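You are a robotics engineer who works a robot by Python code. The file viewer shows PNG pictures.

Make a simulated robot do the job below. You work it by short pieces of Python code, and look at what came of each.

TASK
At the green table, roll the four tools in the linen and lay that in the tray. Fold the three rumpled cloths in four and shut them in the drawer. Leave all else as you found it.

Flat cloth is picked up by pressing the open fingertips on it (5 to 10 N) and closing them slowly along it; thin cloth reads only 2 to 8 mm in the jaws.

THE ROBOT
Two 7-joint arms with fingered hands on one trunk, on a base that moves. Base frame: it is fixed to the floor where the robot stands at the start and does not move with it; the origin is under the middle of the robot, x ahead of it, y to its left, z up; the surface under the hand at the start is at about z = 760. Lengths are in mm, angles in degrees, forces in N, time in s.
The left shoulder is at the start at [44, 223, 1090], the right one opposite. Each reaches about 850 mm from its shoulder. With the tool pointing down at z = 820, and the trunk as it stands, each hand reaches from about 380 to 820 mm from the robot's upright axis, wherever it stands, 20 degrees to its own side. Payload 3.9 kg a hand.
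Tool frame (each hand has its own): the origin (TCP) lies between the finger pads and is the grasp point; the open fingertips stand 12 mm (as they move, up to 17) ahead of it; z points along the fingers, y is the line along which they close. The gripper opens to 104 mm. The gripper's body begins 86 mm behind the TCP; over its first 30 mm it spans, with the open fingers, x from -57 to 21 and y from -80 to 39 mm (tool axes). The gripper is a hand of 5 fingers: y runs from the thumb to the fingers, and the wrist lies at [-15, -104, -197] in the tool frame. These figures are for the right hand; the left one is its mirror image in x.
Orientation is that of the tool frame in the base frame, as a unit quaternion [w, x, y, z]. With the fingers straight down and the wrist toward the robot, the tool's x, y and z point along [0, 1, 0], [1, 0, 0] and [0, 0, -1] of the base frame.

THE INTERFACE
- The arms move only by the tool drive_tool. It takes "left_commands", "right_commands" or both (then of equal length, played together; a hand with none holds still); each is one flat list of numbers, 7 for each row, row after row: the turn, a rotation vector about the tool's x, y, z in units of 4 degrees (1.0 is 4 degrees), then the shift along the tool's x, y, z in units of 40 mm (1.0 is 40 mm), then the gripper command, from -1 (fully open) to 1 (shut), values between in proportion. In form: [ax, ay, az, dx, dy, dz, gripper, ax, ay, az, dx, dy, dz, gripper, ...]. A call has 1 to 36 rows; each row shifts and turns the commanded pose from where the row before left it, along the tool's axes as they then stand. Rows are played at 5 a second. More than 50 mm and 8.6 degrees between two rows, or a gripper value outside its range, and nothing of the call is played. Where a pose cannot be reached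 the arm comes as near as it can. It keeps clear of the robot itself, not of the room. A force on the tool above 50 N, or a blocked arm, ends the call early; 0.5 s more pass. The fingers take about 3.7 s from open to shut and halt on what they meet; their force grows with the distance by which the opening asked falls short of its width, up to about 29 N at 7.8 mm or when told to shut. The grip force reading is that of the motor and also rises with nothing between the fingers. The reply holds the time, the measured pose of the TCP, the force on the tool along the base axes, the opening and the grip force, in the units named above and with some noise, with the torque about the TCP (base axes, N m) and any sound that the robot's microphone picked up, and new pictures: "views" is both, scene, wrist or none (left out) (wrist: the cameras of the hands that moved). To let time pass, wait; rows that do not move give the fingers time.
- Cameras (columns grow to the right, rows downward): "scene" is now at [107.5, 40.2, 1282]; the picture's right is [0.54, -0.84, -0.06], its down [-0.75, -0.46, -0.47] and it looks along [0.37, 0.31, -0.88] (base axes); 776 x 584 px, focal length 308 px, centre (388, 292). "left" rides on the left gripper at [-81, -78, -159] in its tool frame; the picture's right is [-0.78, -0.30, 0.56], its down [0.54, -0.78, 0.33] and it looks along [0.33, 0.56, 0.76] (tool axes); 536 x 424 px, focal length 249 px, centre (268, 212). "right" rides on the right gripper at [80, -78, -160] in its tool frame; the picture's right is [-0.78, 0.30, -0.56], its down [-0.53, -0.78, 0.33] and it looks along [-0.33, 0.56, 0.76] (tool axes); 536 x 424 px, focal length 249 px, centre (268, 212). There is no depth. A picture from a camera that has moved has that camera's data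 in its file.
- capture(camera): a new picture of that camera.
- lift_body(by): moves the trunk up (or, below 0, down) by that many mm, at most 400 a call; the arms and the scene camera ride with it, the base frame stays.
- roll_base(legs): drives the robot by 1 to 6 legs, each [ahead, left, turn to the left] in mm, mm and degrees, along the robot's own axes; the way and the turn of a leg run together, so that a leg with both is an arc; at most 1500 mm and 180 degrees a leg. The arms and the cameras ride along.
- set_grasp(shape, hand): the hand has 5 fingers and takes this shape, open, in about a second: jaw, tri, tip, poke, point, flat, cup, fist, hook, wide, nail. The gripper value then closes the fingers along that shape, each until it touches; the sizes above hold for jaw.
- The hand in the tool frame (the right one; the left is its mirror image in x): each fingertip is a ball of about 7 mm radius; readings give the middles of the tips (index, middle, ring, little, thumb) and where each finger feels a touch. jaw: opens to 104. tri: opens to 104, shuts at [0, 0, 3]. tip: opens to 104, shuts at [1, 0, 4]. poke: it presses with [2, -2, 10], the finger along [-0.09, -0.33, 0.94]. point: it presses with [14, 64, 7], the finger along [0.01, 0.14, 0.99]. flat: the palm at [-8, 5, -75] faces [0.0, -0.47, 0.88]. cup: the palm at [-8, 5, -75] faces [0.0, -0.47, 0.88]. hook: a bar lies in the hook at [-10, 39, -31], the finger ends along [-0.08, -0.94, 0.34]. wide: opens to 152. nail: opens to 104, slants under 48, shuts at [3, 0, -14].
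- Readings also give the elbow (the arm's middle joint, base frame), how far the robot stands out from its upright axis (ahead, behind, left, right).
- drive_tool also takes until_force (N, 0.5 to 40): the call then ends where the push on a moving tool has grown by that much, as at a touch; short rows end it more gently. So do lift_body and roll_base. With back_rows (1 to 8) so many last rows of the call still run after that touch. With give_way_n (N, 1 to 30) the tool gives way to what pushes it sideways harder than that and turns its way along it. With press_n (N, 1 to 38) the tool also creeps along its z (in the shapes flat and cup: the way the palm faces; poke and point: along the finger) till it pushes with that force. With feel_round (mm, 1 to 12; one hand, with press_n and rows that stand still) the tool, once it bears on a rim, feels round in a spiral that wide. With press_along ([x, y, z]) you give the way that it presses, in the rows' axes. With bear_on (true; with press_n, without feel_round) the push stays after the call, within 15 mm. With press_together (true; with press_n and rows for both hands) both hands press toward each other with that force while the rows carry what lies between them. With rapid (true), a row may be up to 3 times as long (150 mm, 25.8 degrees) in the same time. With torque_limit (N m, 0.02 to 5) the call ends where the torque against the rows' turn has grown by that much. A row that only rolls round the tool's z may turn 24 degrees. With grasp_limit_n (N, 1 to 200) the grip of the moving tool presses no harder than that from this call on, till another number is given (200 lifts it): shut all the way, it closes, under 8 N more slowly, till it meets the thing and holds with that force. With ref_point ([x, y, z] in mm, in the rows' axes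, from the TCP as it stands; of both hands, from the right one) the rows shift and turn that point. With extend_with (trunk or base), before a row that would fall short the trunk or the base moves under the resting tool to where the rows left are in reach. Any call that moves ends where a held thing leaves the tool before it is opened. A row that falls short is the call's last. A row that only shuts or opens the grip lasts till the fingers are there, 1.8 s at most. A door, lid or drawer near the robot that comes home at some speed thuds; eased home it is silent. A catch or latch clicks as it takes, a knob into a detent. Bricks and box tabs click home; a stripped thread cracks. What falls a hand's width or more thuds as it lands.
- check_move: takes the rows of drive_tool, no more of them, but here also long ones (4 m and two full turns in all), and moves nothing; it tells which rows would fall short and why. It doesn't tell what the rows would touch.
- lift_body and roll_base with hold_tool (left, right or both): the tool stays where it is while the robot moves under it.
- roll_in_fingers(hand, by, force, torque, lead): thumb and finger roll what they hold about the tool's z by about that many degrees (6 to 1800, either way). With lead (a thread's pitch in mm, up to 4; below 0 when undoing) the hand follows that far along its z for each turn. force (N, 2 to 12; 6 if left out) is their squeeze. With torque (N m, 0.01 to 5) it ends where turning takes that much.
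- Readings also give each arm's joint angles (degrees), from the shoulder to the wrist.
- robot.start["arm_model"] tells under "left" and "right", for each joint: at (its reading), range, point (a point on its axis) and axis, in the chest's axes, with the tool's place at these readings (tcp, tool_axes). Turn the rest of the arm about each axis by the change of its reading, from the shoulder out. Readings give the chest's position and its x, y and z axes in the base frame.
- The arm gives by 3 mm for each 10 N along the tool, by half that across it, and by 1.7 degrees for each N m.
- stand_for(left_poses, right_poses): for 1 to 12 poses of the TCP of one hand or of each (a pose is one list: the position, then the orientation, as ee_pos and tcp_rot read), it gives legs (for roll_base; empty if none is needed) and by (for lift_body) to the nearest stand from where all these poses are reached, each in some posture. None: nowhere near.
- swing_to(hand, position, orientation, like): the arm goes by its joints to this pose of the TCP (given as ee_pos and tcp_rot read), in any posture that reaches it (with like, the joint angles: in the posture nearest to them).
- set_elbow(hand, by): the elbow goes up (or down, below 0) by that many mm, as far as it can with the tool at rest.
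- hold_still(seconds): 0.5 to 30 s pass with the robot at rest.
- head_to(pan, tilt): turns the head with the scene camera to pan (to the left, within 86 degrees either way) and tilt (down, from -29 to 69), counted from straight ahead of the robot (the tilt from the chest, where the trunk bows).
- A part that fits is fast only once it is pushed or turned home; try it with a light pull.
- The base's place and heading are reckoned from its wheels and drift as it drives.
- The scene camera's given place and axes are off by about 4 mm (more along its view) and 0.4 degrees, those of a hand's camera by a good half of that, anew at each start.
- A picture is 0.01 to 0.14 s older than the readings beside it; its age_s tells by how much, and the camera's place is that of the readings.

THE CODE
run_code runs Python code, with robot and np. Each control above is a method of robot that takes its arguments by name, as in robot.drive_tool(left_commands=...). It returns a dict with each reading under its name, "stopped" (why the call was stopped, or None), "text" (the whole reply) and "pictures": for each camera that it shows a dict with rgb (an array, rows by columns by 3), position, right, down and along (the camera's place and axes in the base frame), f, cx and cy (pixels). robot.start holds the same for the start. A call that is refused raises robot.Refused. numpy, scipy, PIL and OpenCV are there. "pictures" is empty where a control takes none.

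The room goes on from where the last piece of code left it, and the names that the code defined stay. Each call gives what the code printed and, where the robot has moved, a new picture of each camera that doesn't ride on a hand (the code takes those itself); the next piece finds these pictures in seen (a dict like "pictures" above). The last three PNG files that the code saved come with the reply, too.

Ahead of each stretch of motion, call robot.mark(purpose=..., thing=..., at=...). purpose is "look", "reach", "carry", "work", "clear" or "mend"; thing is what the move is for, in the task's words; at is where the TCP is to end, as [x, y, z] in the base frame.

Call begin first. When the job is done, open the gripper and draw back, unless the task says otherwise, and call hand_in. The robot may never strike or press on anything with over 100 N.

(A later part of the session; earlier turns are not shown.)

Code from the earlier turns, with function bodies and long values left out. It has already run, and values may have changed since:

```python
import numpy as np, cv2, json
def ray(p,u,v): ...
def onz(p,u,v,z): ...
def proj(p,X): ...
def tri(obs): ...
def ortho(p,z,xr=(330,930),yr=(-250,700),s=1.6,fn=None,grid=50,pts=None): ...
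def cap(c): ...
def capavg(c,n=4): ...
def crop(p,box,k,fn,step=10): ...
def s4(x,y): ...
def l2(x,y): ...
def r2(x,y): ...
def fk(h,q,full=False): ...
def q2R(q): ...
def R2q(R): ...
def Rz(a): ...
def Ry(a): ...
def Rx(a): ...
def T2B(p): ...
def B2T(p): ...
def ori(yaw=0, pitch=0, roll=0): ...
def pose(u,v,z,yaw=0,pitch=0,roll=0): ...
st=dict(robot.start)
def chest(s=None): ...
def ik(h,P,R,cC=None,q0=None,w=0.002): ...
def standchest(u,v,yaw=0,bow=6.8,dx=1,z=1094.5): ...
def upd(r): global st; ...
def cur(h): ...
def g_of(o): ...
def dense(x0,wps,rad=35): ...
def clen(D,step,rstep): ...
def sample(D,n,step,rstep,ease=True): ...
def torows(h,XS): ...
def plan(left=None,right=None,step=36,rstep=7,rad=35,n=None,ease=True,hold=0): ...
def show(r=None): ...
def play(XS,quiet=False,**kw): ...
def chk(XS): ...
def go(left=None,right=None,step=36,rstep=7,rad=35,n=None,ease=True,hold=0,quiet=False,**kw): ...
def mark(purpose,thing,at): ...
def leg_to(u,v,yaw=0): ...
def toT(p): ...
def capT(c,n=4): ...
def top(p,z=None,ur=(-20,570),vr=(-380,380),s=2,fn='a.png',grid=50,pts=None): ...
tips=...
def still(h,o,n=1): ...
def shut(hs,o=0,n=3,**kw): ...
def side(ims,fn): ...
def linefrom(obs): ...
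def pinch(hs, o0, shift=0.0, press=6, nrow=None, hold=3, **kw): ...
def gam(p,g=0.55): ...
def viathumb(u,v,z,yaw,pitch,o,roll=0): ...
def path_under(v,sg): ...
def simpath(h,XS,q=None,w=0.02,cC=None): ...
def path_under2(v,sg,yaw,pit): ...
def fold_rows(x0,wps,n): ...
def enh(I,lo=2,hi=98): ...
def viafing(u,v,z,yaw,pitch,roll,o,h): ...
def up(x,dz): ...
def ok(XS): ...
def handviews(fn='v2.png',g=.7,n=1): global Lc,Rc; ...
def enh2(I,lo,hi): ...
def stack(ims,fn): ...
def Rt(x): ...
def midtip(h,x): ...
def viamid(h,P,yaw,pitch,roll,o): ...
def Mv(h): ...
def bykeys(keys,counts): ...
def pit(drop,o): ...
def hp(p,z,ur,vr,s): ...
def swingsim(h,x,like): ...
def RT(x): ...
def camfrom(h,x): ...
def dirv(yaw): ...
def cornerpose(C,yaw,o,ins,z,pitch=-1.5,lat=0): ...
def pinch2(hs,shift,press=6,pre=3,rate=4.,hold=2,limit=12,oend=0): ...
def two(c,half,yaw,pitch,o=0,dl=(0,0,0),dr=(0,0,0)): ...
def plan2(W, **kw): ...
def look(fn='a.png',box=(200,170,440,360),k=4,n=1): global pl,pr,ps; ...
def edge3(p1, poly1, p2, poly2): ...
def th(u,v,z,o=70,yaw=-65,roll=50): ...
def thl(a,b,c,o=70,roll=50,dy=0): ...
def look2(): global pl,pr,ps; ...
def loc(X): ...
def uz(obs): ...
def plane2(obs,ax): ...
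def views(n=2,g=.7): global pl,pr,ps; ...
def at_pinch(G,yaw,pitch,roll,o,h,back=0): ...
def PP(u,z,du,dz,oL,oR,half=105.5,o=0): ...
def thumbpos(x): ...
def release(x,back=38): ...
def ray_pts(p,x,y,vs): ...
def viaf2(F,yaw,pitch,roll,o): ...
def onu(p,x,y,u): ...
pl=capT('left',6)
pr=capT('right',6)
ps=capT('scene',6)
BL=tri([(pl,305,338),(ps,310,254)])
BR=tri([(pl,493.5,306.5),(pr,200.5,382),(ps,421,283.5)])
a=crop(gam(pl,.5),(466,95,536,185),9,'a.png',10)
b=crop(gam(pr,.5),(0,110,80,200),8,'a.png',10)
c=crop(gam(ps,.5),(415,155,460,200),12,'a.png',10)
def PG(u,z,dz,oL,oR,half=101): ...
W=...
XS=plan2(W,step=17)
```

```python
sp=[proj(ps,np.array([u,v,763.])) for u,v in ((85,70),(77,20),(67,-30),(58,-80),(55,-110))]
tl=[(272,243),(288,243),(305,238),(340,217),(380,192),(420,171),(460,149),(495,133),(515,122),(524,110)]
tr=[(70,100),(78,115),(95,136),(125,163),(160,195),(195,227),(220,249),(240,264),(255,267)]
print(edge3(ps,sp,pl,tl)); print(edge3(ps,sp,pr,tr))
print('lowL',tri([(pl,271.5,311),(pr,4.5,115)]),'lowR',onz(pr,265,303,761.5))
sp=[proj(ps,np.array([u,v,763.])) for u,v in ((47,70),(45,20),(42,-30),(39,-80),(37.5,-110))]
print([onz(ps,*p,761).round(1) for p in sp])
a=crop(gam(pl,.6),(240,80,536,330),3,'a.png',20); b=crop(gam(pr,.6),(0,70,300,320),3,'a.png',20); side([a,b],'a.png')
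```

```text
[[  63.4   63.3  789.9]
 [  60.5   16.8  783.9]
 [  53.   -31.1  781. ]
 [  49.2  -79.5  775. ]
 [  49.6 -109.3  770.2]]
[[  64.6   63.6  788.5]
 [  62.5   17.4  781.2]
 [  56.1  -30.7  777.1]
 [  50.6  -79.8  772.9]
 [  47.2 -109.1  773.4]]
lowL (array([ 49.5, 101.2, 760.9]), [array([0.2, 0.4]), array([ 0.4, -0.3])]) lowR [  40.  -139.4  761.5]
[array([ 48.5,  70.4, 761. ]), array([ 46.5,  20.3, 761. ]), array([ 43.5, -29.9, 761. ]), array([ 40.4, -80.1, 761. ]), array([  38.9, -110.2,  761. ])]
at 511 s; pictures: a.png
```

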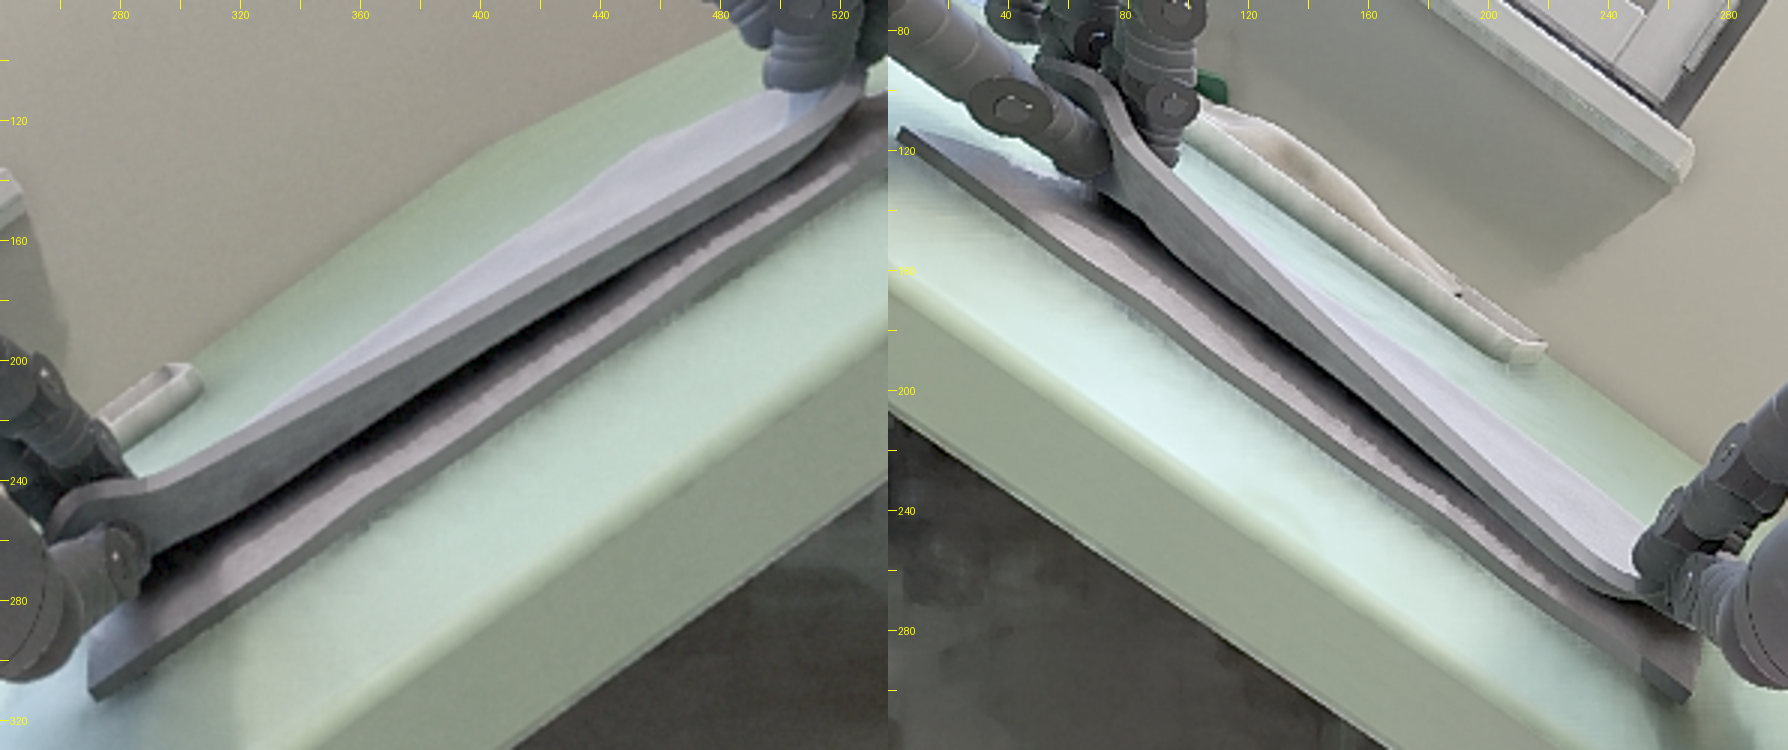

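```python
xl=np.array([70,80.5,783,-19,50,0,0]); xr=np.array([45,-119.5,784,17,50,0,0])
def release2(x,hd):
    T=thumbpos(x); d=dirv(hd); X=[x]
    for o in (6,11,16,20): X.append(viathumb(T[0],T[1],T[2],x[3],x[4],o))
    for b,dz,o in ((6,-1,22),(15,-1,24),(26,-1,26),(38,0,28),(48,6,30),(54,22,34)): X.append(viathumb(T[0]+d[0]*b,T[1]+d[1]*b,T[2]+dz,x[3],x[4],o))
    return np.array(X,float)
XL=release2(xl,112); XR=release2(xr,-118)
print(thumbpos(xl),thumbpos(xr))
mark('clear','grey cloth',XL[-1])
XS={'left':XL,'right':XR}
if ok(XS): r=play(XS)
views(4,.6); top(gam(ps,.8),765,(0,240),(-200,160),3.5,'a.png',20)
```

```text
[ 67.5  81.4 775.5] [  42.4 -120.3  776.5]
L [ 59.5 127.6 818.4 -19.5  50.2   0.5] w 33.5 gf 0.1 F [-0.2, -0.5, -0.2] q [ 34  60 -60 117 -48 -34 105]
R [  29.2 -164.5  819.    17.4   50.    -0.4] w 33.2 gf 0.0 F [0.4, 0.5, -0.6] q [ 52  51 -86 123 -44 -58 100]
t 513.5 stopped: None
  | left joints allow a turn about the tool's z of: [280.0, -150.0] | right joints allow a turn about the tool's z of: [130.0, -300.0]
at 514 s; pictures: scene, b.png, a.png
```

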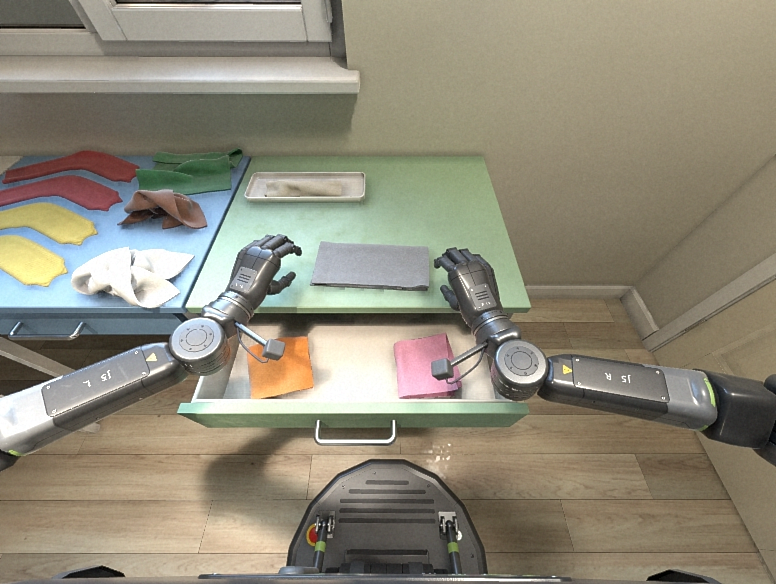

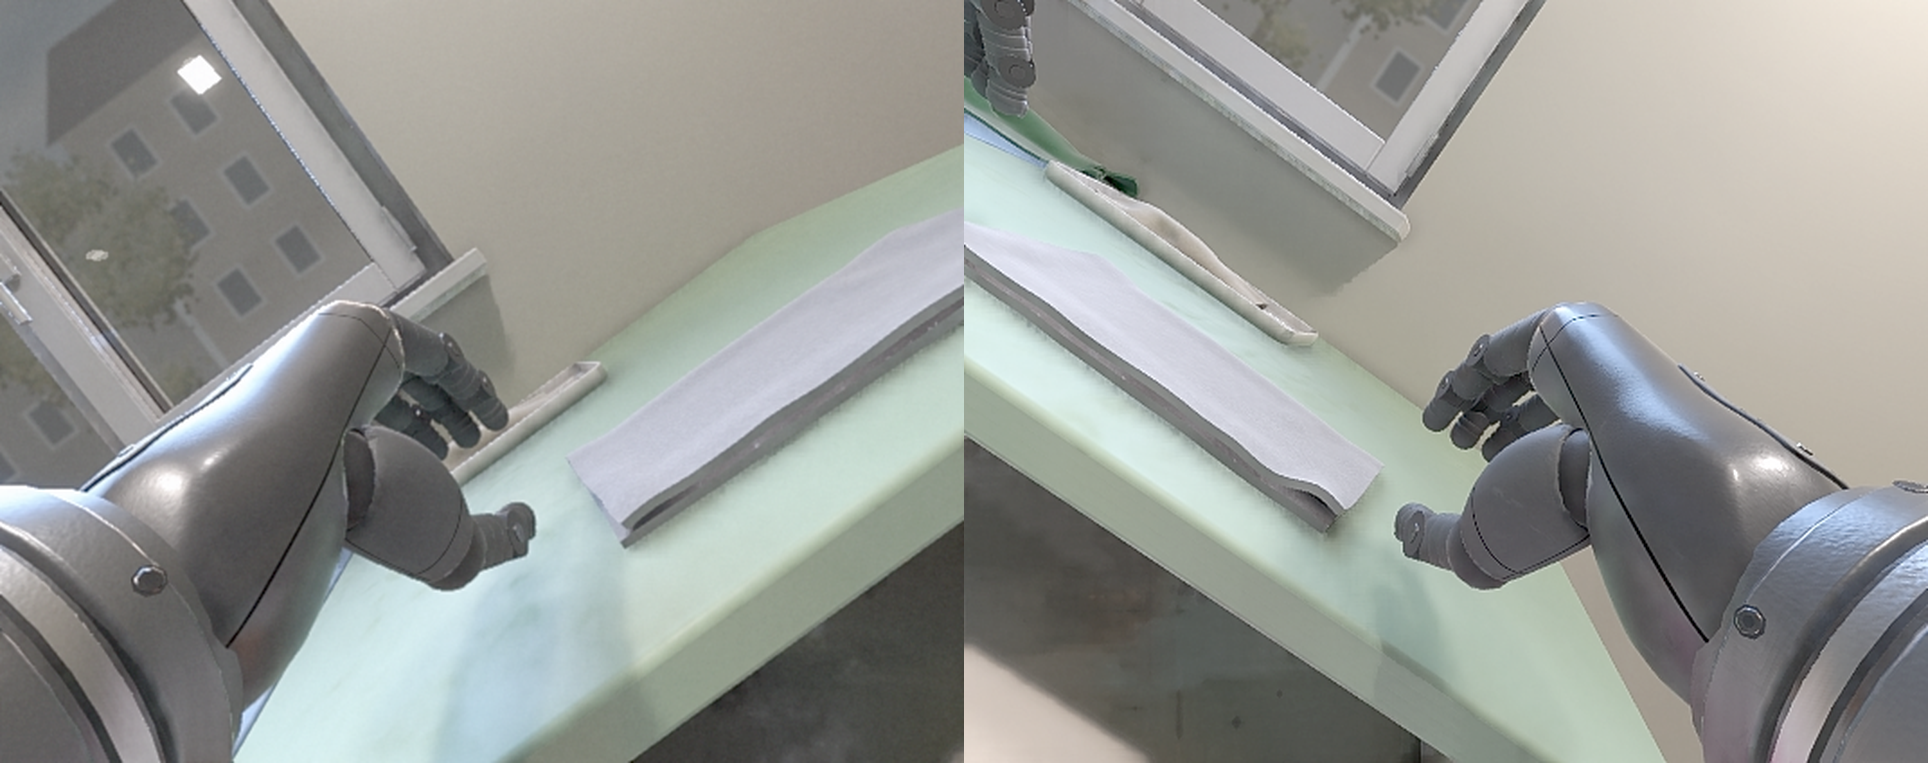

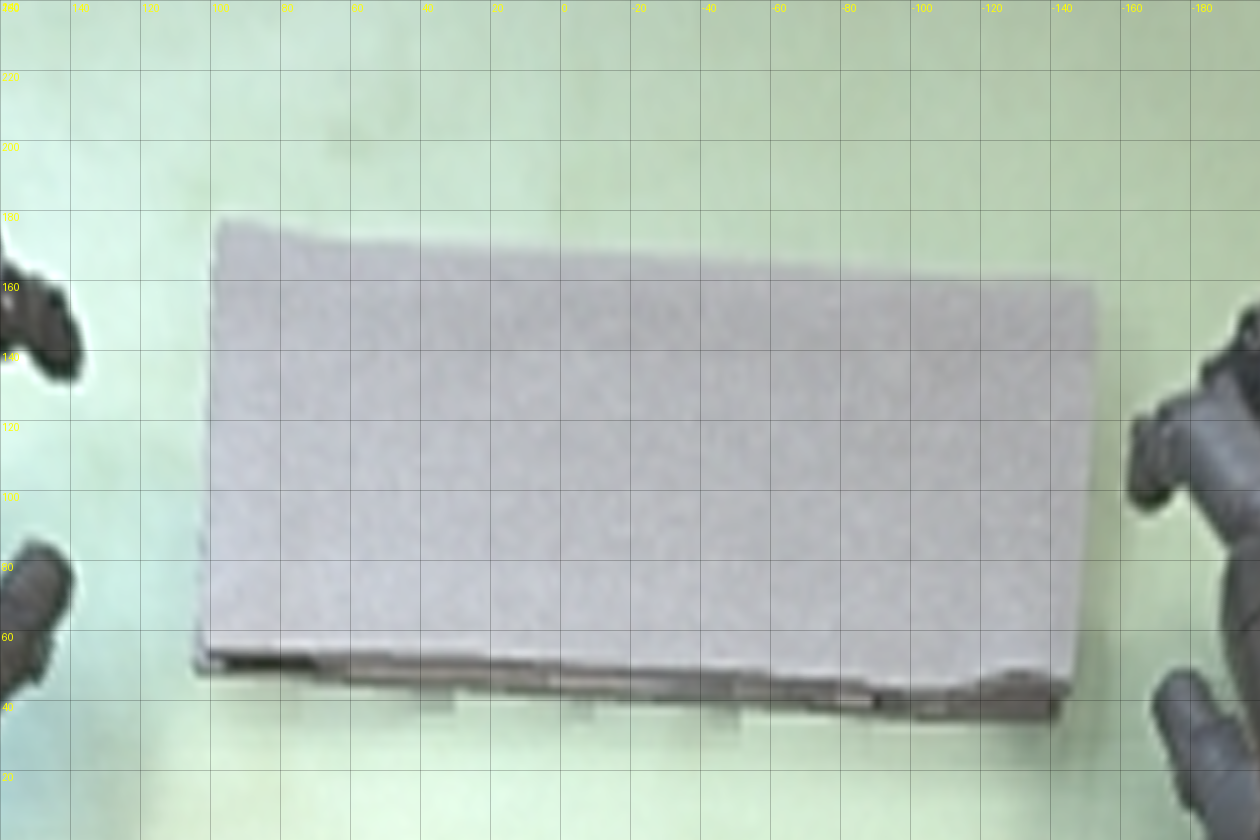

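```python
Lw=[[75,85,850,-42,24,0,50],[104,-20,818,-84,3,0,66],[105,-35,779,-93,1,0,66]]
Rw=[[15,-230,850,14,48,0,40],[5,-320,860,10,46,0,46]]
mark('reach','grey cloth',Lw[-1])
XS=plan(left=Lw,right=Rw,step=30,rstep=6.5)
print(len(XS['left']))
if ok(XS): r=play(XS)
print(tips('left').round(1))
ps=capT('scene',2); pl=capT('left',2); a=top(gam(ps,.8),766,(0,240),(-200,160),3,'a.png',20); b=crop(gam(pl,.7),(136,64,536,424),2,'a.png',20); side([a,b],'a.png')
```

```text
16
L [106.8 -35.5 779.  -92.7   1.2  -0.3] w 64.8 gf 0.0 F [-0.8, -0.7, 1.0] q [ 106   10 -138   59   -7   47   92]
R [   5.3 -319.6  858.6    9.8   45.9    0.1] w 44.8 gf 0.0 F [0.7, 0.0, -0.9] q [ 53  79 -83 133 -40 -49 110]
t 518.0 stopped: None
  | left joints allow a turn about the tool's z of: [30.0, -30.0] | right joints allow a turn about the tool's z of: [100.0, -50.0]
[[ 98.5 -76.  776.6]
 [115.4 -75.6 775.2]
 [132.8 -78.1 780. ]
 [147.7 -78.9 791.2]
 [108.    6.  775.3]]
at 518 s; pictures: scene, a.png
```

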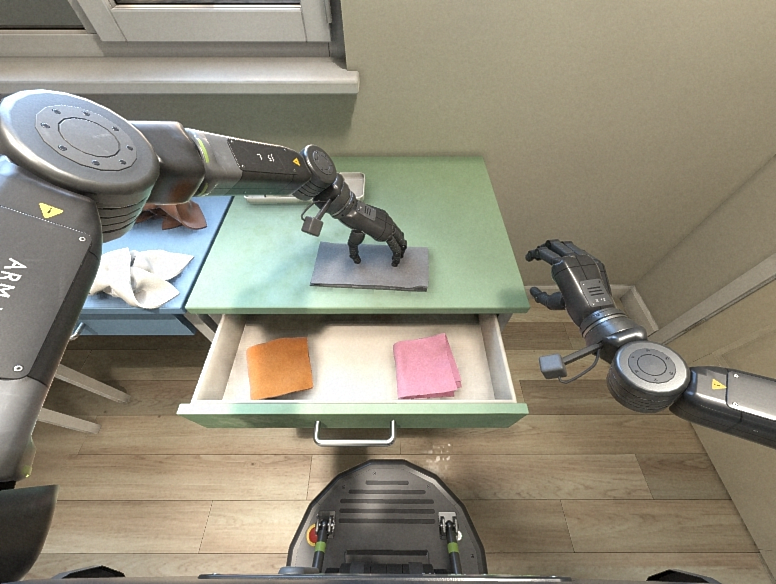

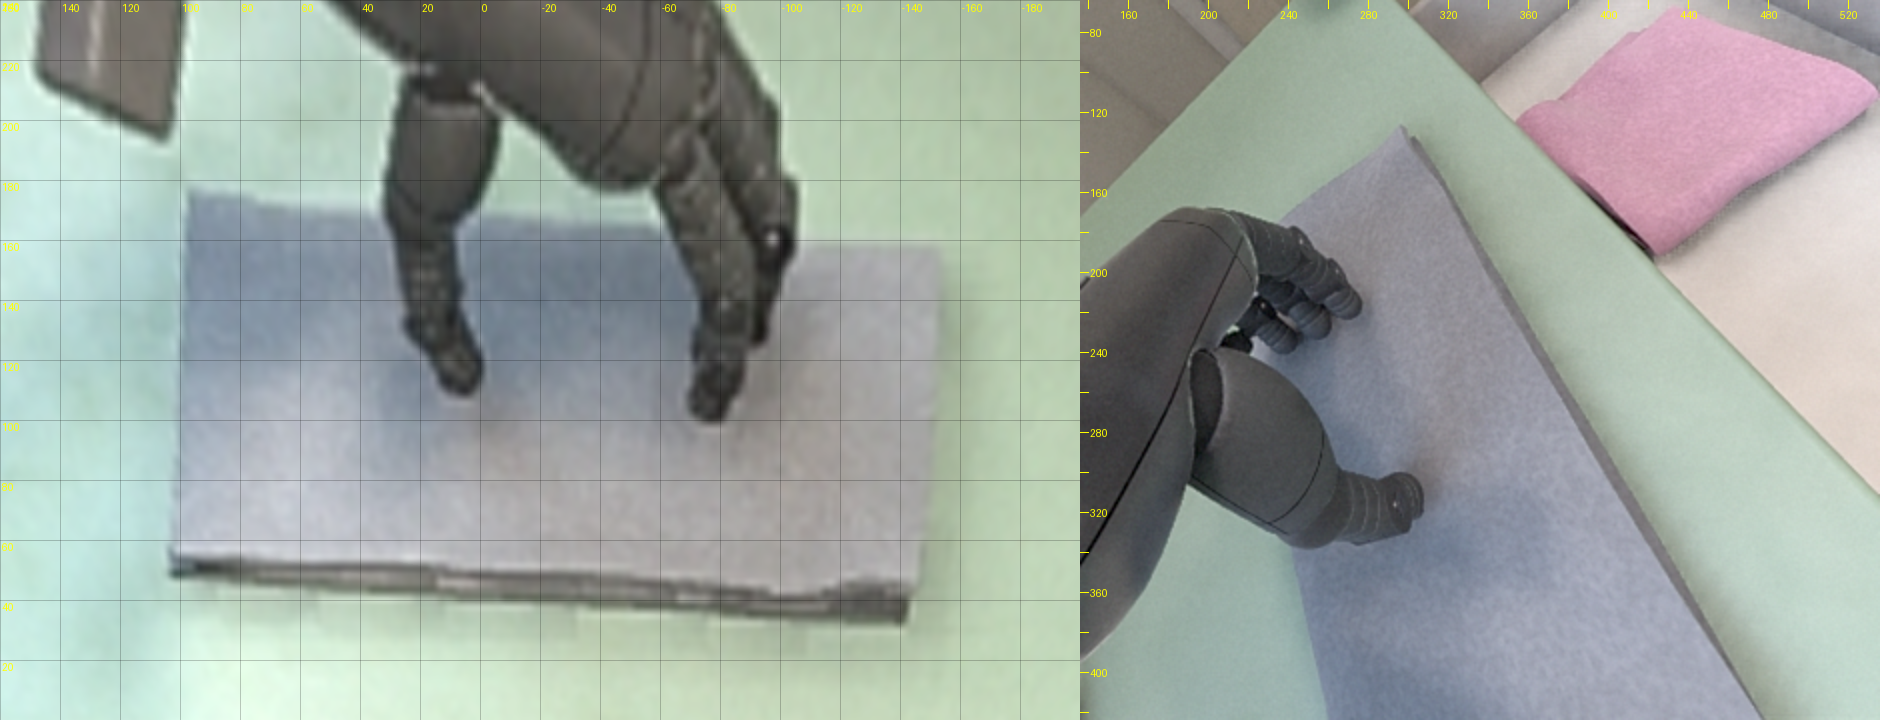

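```python
Lw=[[106,-35,810,-92,3,0,0],[100,-38,912,-91,12,0,0],[0,-48,922,-90,22,0,0],[-84,-58,880,-90,27,0,0],[-84,-62,775,-90,28,0,0],[-85,-30,745,-90,28,0,0],[-85,15,711,-90,27,0,0],[-85,45,680,-90,26,0,0],[-83,75,653,-90,28,0,0]]
XS=plan(left=Lw,step=26,rstep=6,rad=40); print(len(XS['left']))
for x,(q,e) in list(zip(XS['left'],simpath('left',XS['left'])))[::3]: print(x.round(0),q,e)
chk(XS); print(B2T(st['left_elbow']))
```

```text
25
[106. -35. 793. -92.   2.  -0.  37.] [ 107   11 -137   60   -7   47   92] 0.0
[103. -37. 868. -91.   8.   0.   0.] [ 114   17 -134   66   -4   48   93] 0.0
[ 57. -42. 916. -91.  16.   0.   0.] [ 120   26 -130   83   -2   42   93] 0.0
[-17. -50. 912. -90.  23.   0.   0.] [ 119   36 -128  103   -1   29   89] 0.0
[-77. -58. 871. -90.  27.   0.   0.] [ 111   42 -125  115   -2   18   82] 0.0
[-84. -60. 797. -90.  28.   0.   0.] [  95   42 -120  110   -4   16   73] 0.0
[-85. -19. 737. -90.  28.   0.   0.] [  85   46 -118  104   -6   22   65] 0.0
[-85.  37. 688. -90.  26.   0.   0.] [  79   50 -118   97   -7   30   58] 0.0
[-83.  75. 653. -90.  28.   0.   0.] [  72   51 -114   88   -5   39   51] 0.0
check: every row is in reach
left fingertips at the last pose, as now bent (base frame): [[341.0, 309.0, 668.0], [357.0, 305.0, 668.0], [374.0, 302.0, 672.0], [390.0, 303.0, 683.0], [365.0, 378.0, 631.0]]
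[-100.4  207.6 1125. ]
at 518 s; pictures: scene
```

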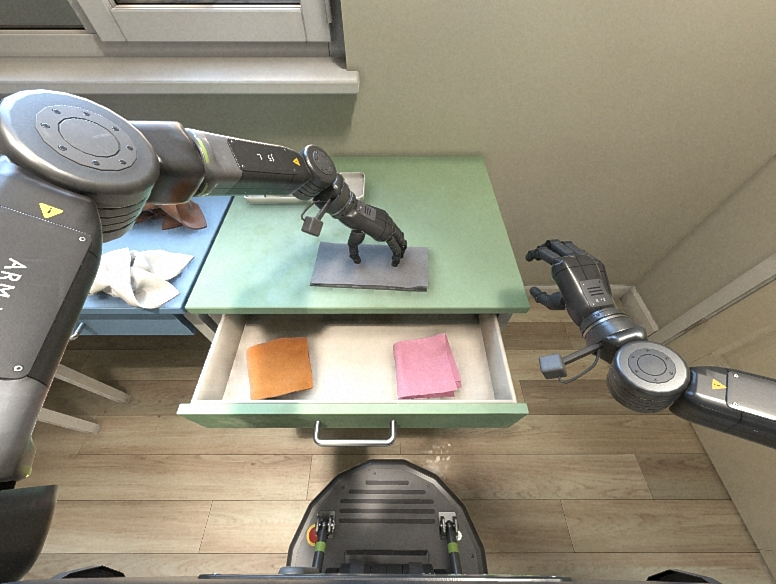

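```python
mark('work','grey cloth',[106,-35,775])
r=pinch2('left',0,press=7,rate=5,limit=14)
views(2,.6); crop(gam(ps,.7),(290,180,470,310),6,'a.png',10)
```

```text
L [107.5 -36.2 776.  -92.7   1.4  -0.2] w 16.2 gf 13.8 F [-1.6, -1.4, 7.3] q [ 105   10 -137   58   -7   47   91]
R [   5.2 -319.1  859.4   10.    46.     0.1] w 44.8 gf 0.1 F [0.3, 0.0, -1.0] q [ 53  79 -83 133 -40 -49 110]
t 523.4 stopped: None
  | left joints allow a turn about the tool's z of: [30.0, -30.0]
left None [[101.3, -51.5, 772.6], [117.6, -51.3, 772.7], [134.3, -49.5, 775.5], [148.9, -50.6, 788.0], [106.9, -28.0, 774.9]]
at 523 s; pictures: scene, b.png, a.png
```

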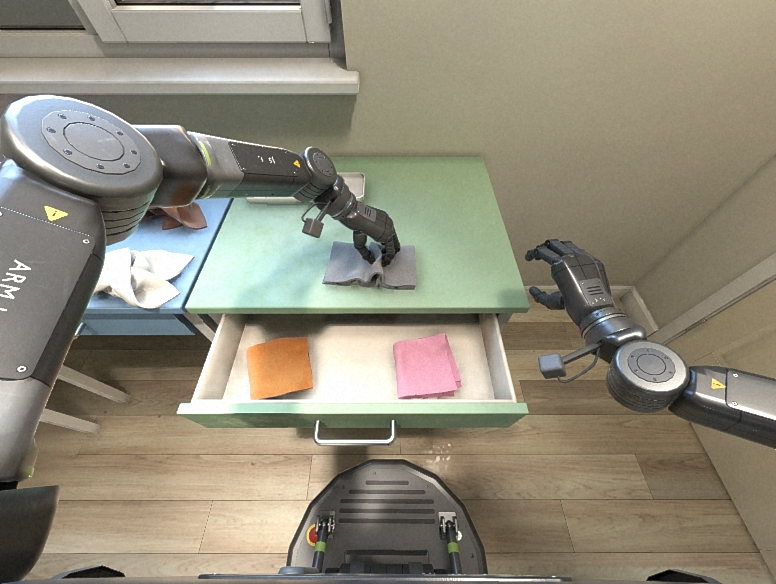

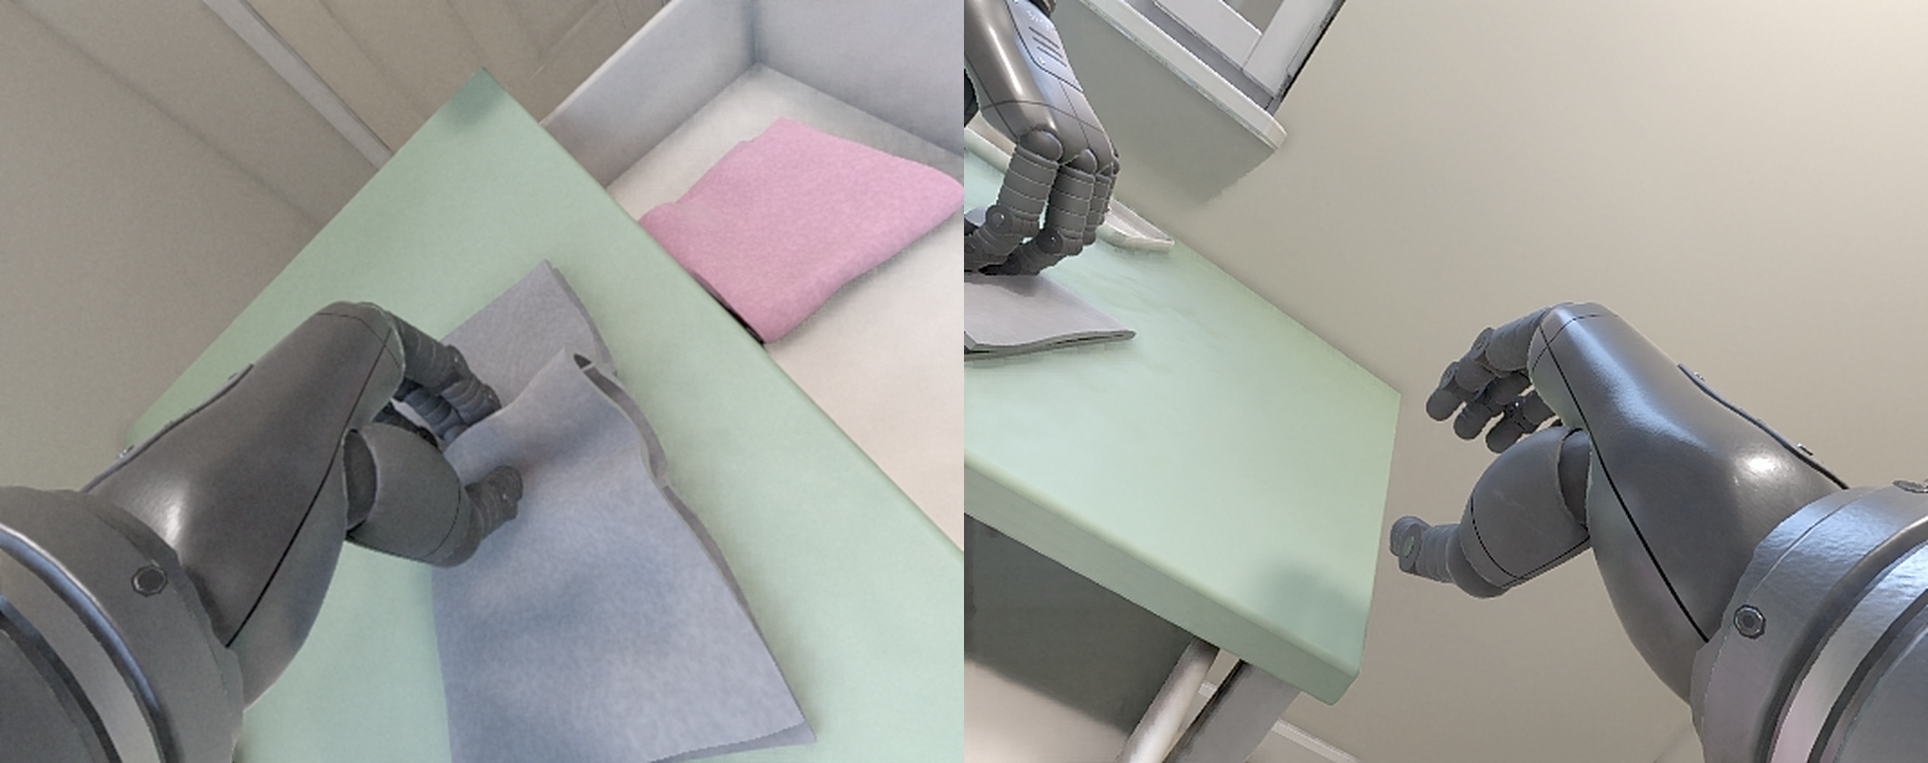

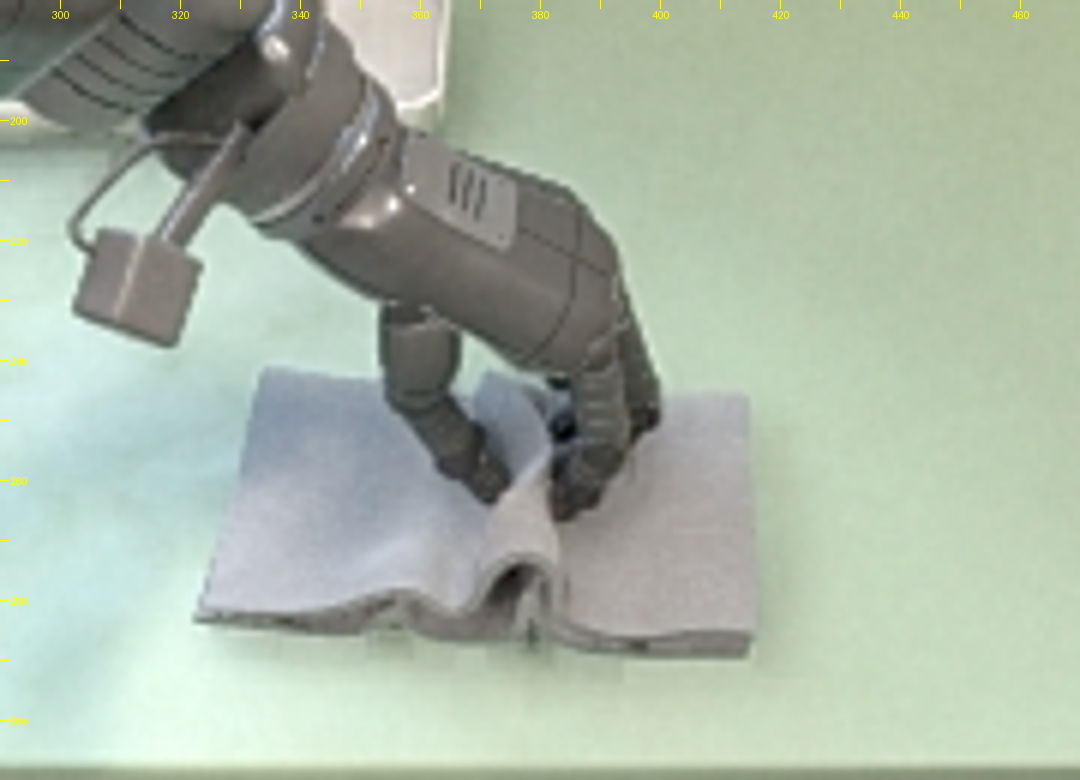

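```python
Lw=[[107,-36,810,-92,3,0,0],[100,-38,912,-91,12,0,0],[0,-48,922,-90,22,0,0],[-86,-58,880,-90,27,0,0],[-86,-64,782,-90,28,0,0]]
mark('carry','grey cloth',[-84,68,654])
XS=plan(left=Lw,step=22,rstep=6,rad=45); print(len(XS['left']))
if ok(XS): r=play(XS)
```

```text
21
L [-87.4 -62.8 777.3 -90.3  27.5   0.1] w 13.0 gf 13.9 F [-0.6, -0.3, -0.3] q [  88   43 -115  109  -18   16   83]
R [   5.3 -319.5  859.2    9.9   46.    -0.1] w 44.8 gf 0.0 F [0.4, 0.3, -0.8] q [ 53  79 -83 133 -40 -49 110]
t 528.1 stopped: None
  | left joints allow a turn about the tool's z of: [260.0, -170.0]
at 529 s; pictures: scene
```

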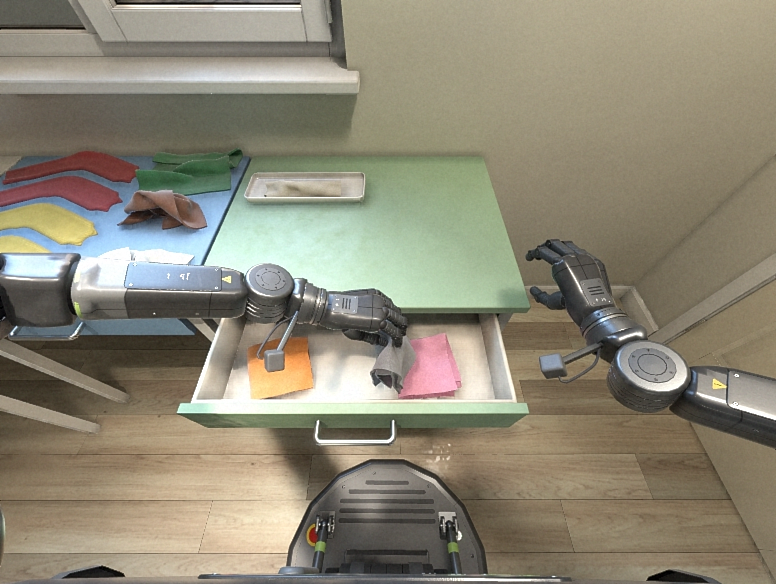

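```python
pl=capT('left',4); ps=capT('scene',4)
a=crop(gam(pl,.65),(200,160,480,424),3,'a.png',20); b=crop(gam(ps,.7),(330,310,450,415),8,'a.png',10); side([a,b],'a.png')
```

```text
at 529 s; pictures: a.png
```

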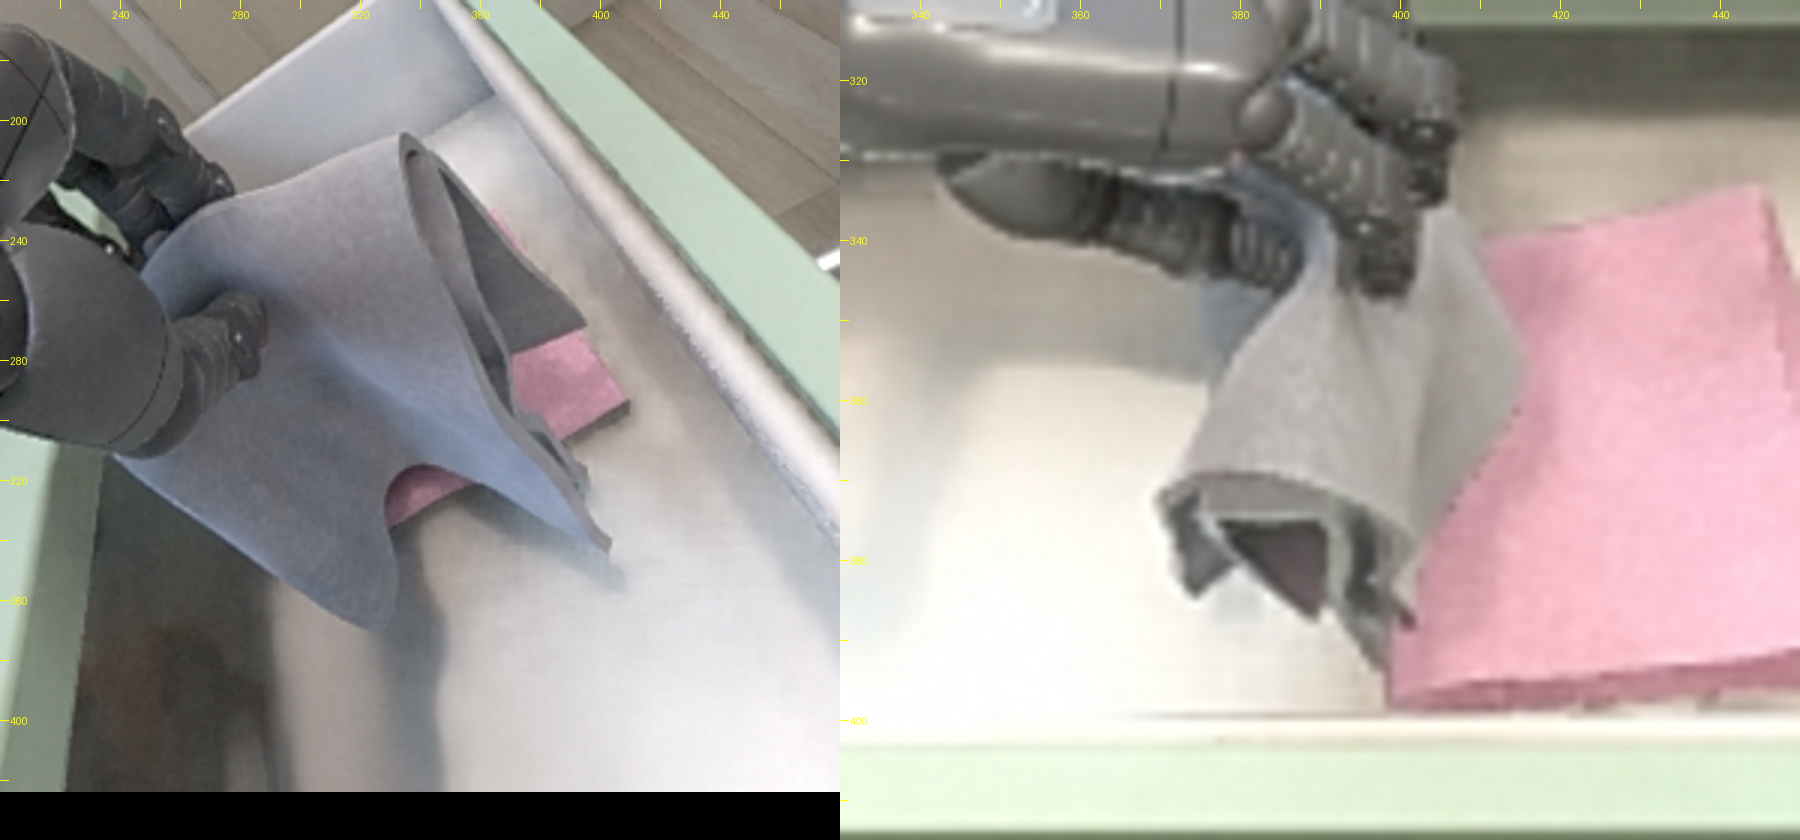

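```python
print(tri([(pl,402,345),(ps,374,384.5)]),tri([(pl,394,322),(ps,389.5,387)]),tri([(pl,395,268),(ps,398,393)]))
for z in (645,650,655): print(onz(pl,327,370,z), proj(ps,onz(pl,327,370,z)))
print(tri([(pl,335,204),(ps,385,369)]))
print(onz(pl,404,352,634), onz(pl,330,345,634))
```

```text
(array([-126.7,  -31.8,  657.5]), [array([0.4, 0. ]), array([ 0. , -0.1])]) (array([-125.2,  -64. ,  636.6]), [array([ 0.2, -0. ]), array([ 0. , -0.1])]) (array([-153.9,  -79.9,  685.1]), [array([-1.1,  0. ]), array([-0.1,  0.4])])
[-49.1 -41.  645. ] [379.2 352. ]
[-51.6 -38.4 650. ] [377.9 352.1]
[-54.1 -35.8 655. ] [376.7 352.2]
(array([-148.7,  -55.5,  793.5]), [array([-3.4,  0.7]), array([-0.2,  1.3])])
[-121.1  -37.9  634. ] [-52.9 -69.  634. ]
at 529 s; pictures: none, as the robot has not moved
```

```python
Lw=[[-87,-61,761,-90,28,0,0],[-86,-22,745,-90,28,0,0],[-86,18,712,-90,28,0,0],[-85,46,682,-90,28,0,0]]
XS=plan(left=Lw,step=14,rad=10); print(len(XS['left']))
if ok(XS): r=play(XS)
pl=capT('left',3); ps=capT('scene',4)
a=crop(gam(pl,.65),(200,140,480,404),3,'a.png',20); b=crop(gam(ps,.7),(300,310,430,415),8,'a.png',10); side([a,b],'a.png')
```

```text
13
L [-85.5  46.  682.1 -89.8  28.1  -0. ] w 13.0 gf 14.0 F [-0.7, -0.3, -0.3] q [  70   53 -106   95  -17   34   64]
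R [   5.1 -319.1  859.3    9.9   46.    -0.1] w 44.8 gf 0.0 F [0.4, 0.2, -0.9] q [ 53  79 -83 133 -40 -49 110]
t 532.1 stopped: None
  | left joints allow a turn about the tool's z of: [240.0, -200.0]
at 532 s; pictures: scene, a.png
```

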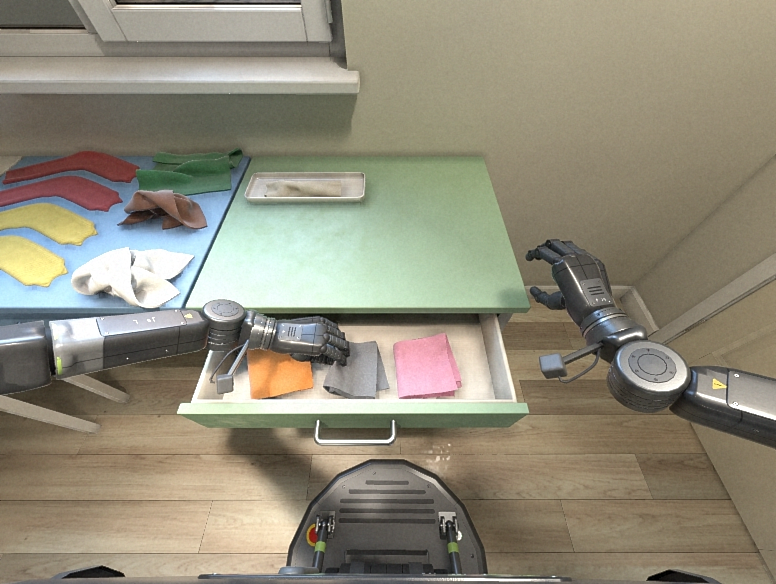

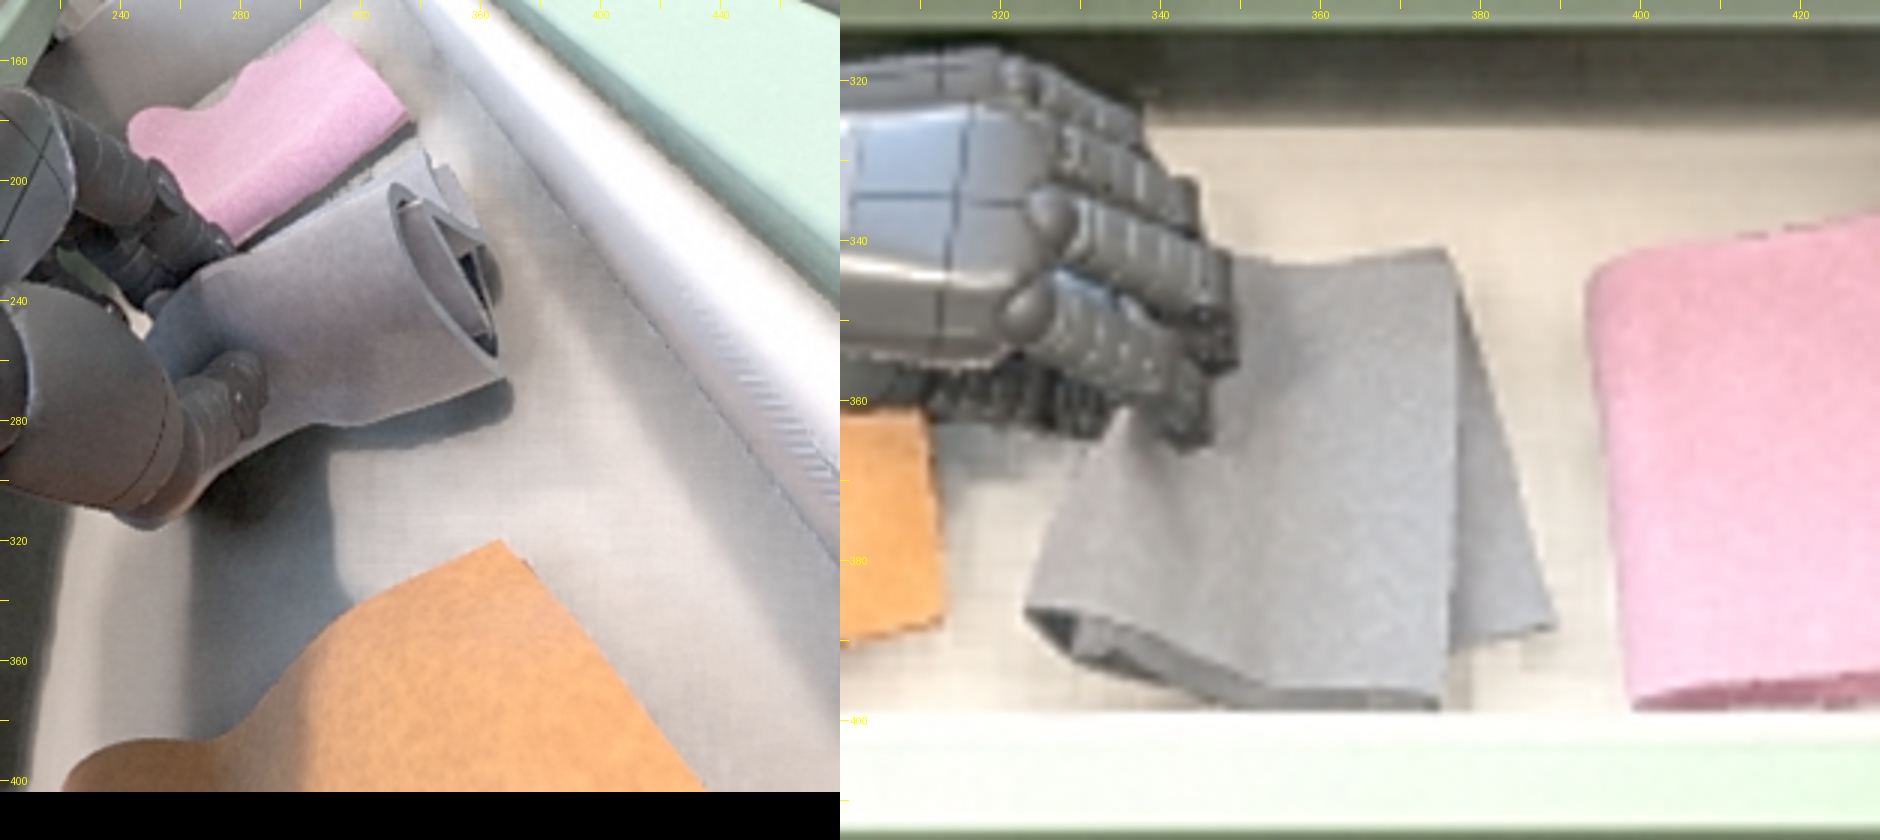

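```python
Lw=[[-84,60,665,-90,28,0,0],[-83,72,653,-90,29,0,0]]
XS=plan(left=Lw,step=10,rad=10); print(len(XS['left']))
if ok(XS): r=play(XS,until_force=6)
pl=capT('left',4); ps=capT('scene',6)
a=crop(gam(pl,.65),(220,130,400,310),5,'a.png',20); b=crop(gam(ps,.7),(300,310,420,415),8,'a.png',10); side([a,b],'a.png')
```

```text
6
L [-82.6  70.8 653.9 -90.3  29.2   0.1] w 13.0 gf 13.7 F [-1.1, -1.2, 3.1] q [  64   52 -103   87  -15   41   58]
R [   4.9 -319.2  859.4    9.9   46.    -0.1] w 44.8 gf 0.0 F [0.4, 0.3, -0.8] q [ 53  79 -83 133 -40 -49 110]
t 534.1 stopped: None
  | left joints allow a turn about the tool's z of: [230.0, -220.0]
at 534 s; pictures: scene, a.png
```

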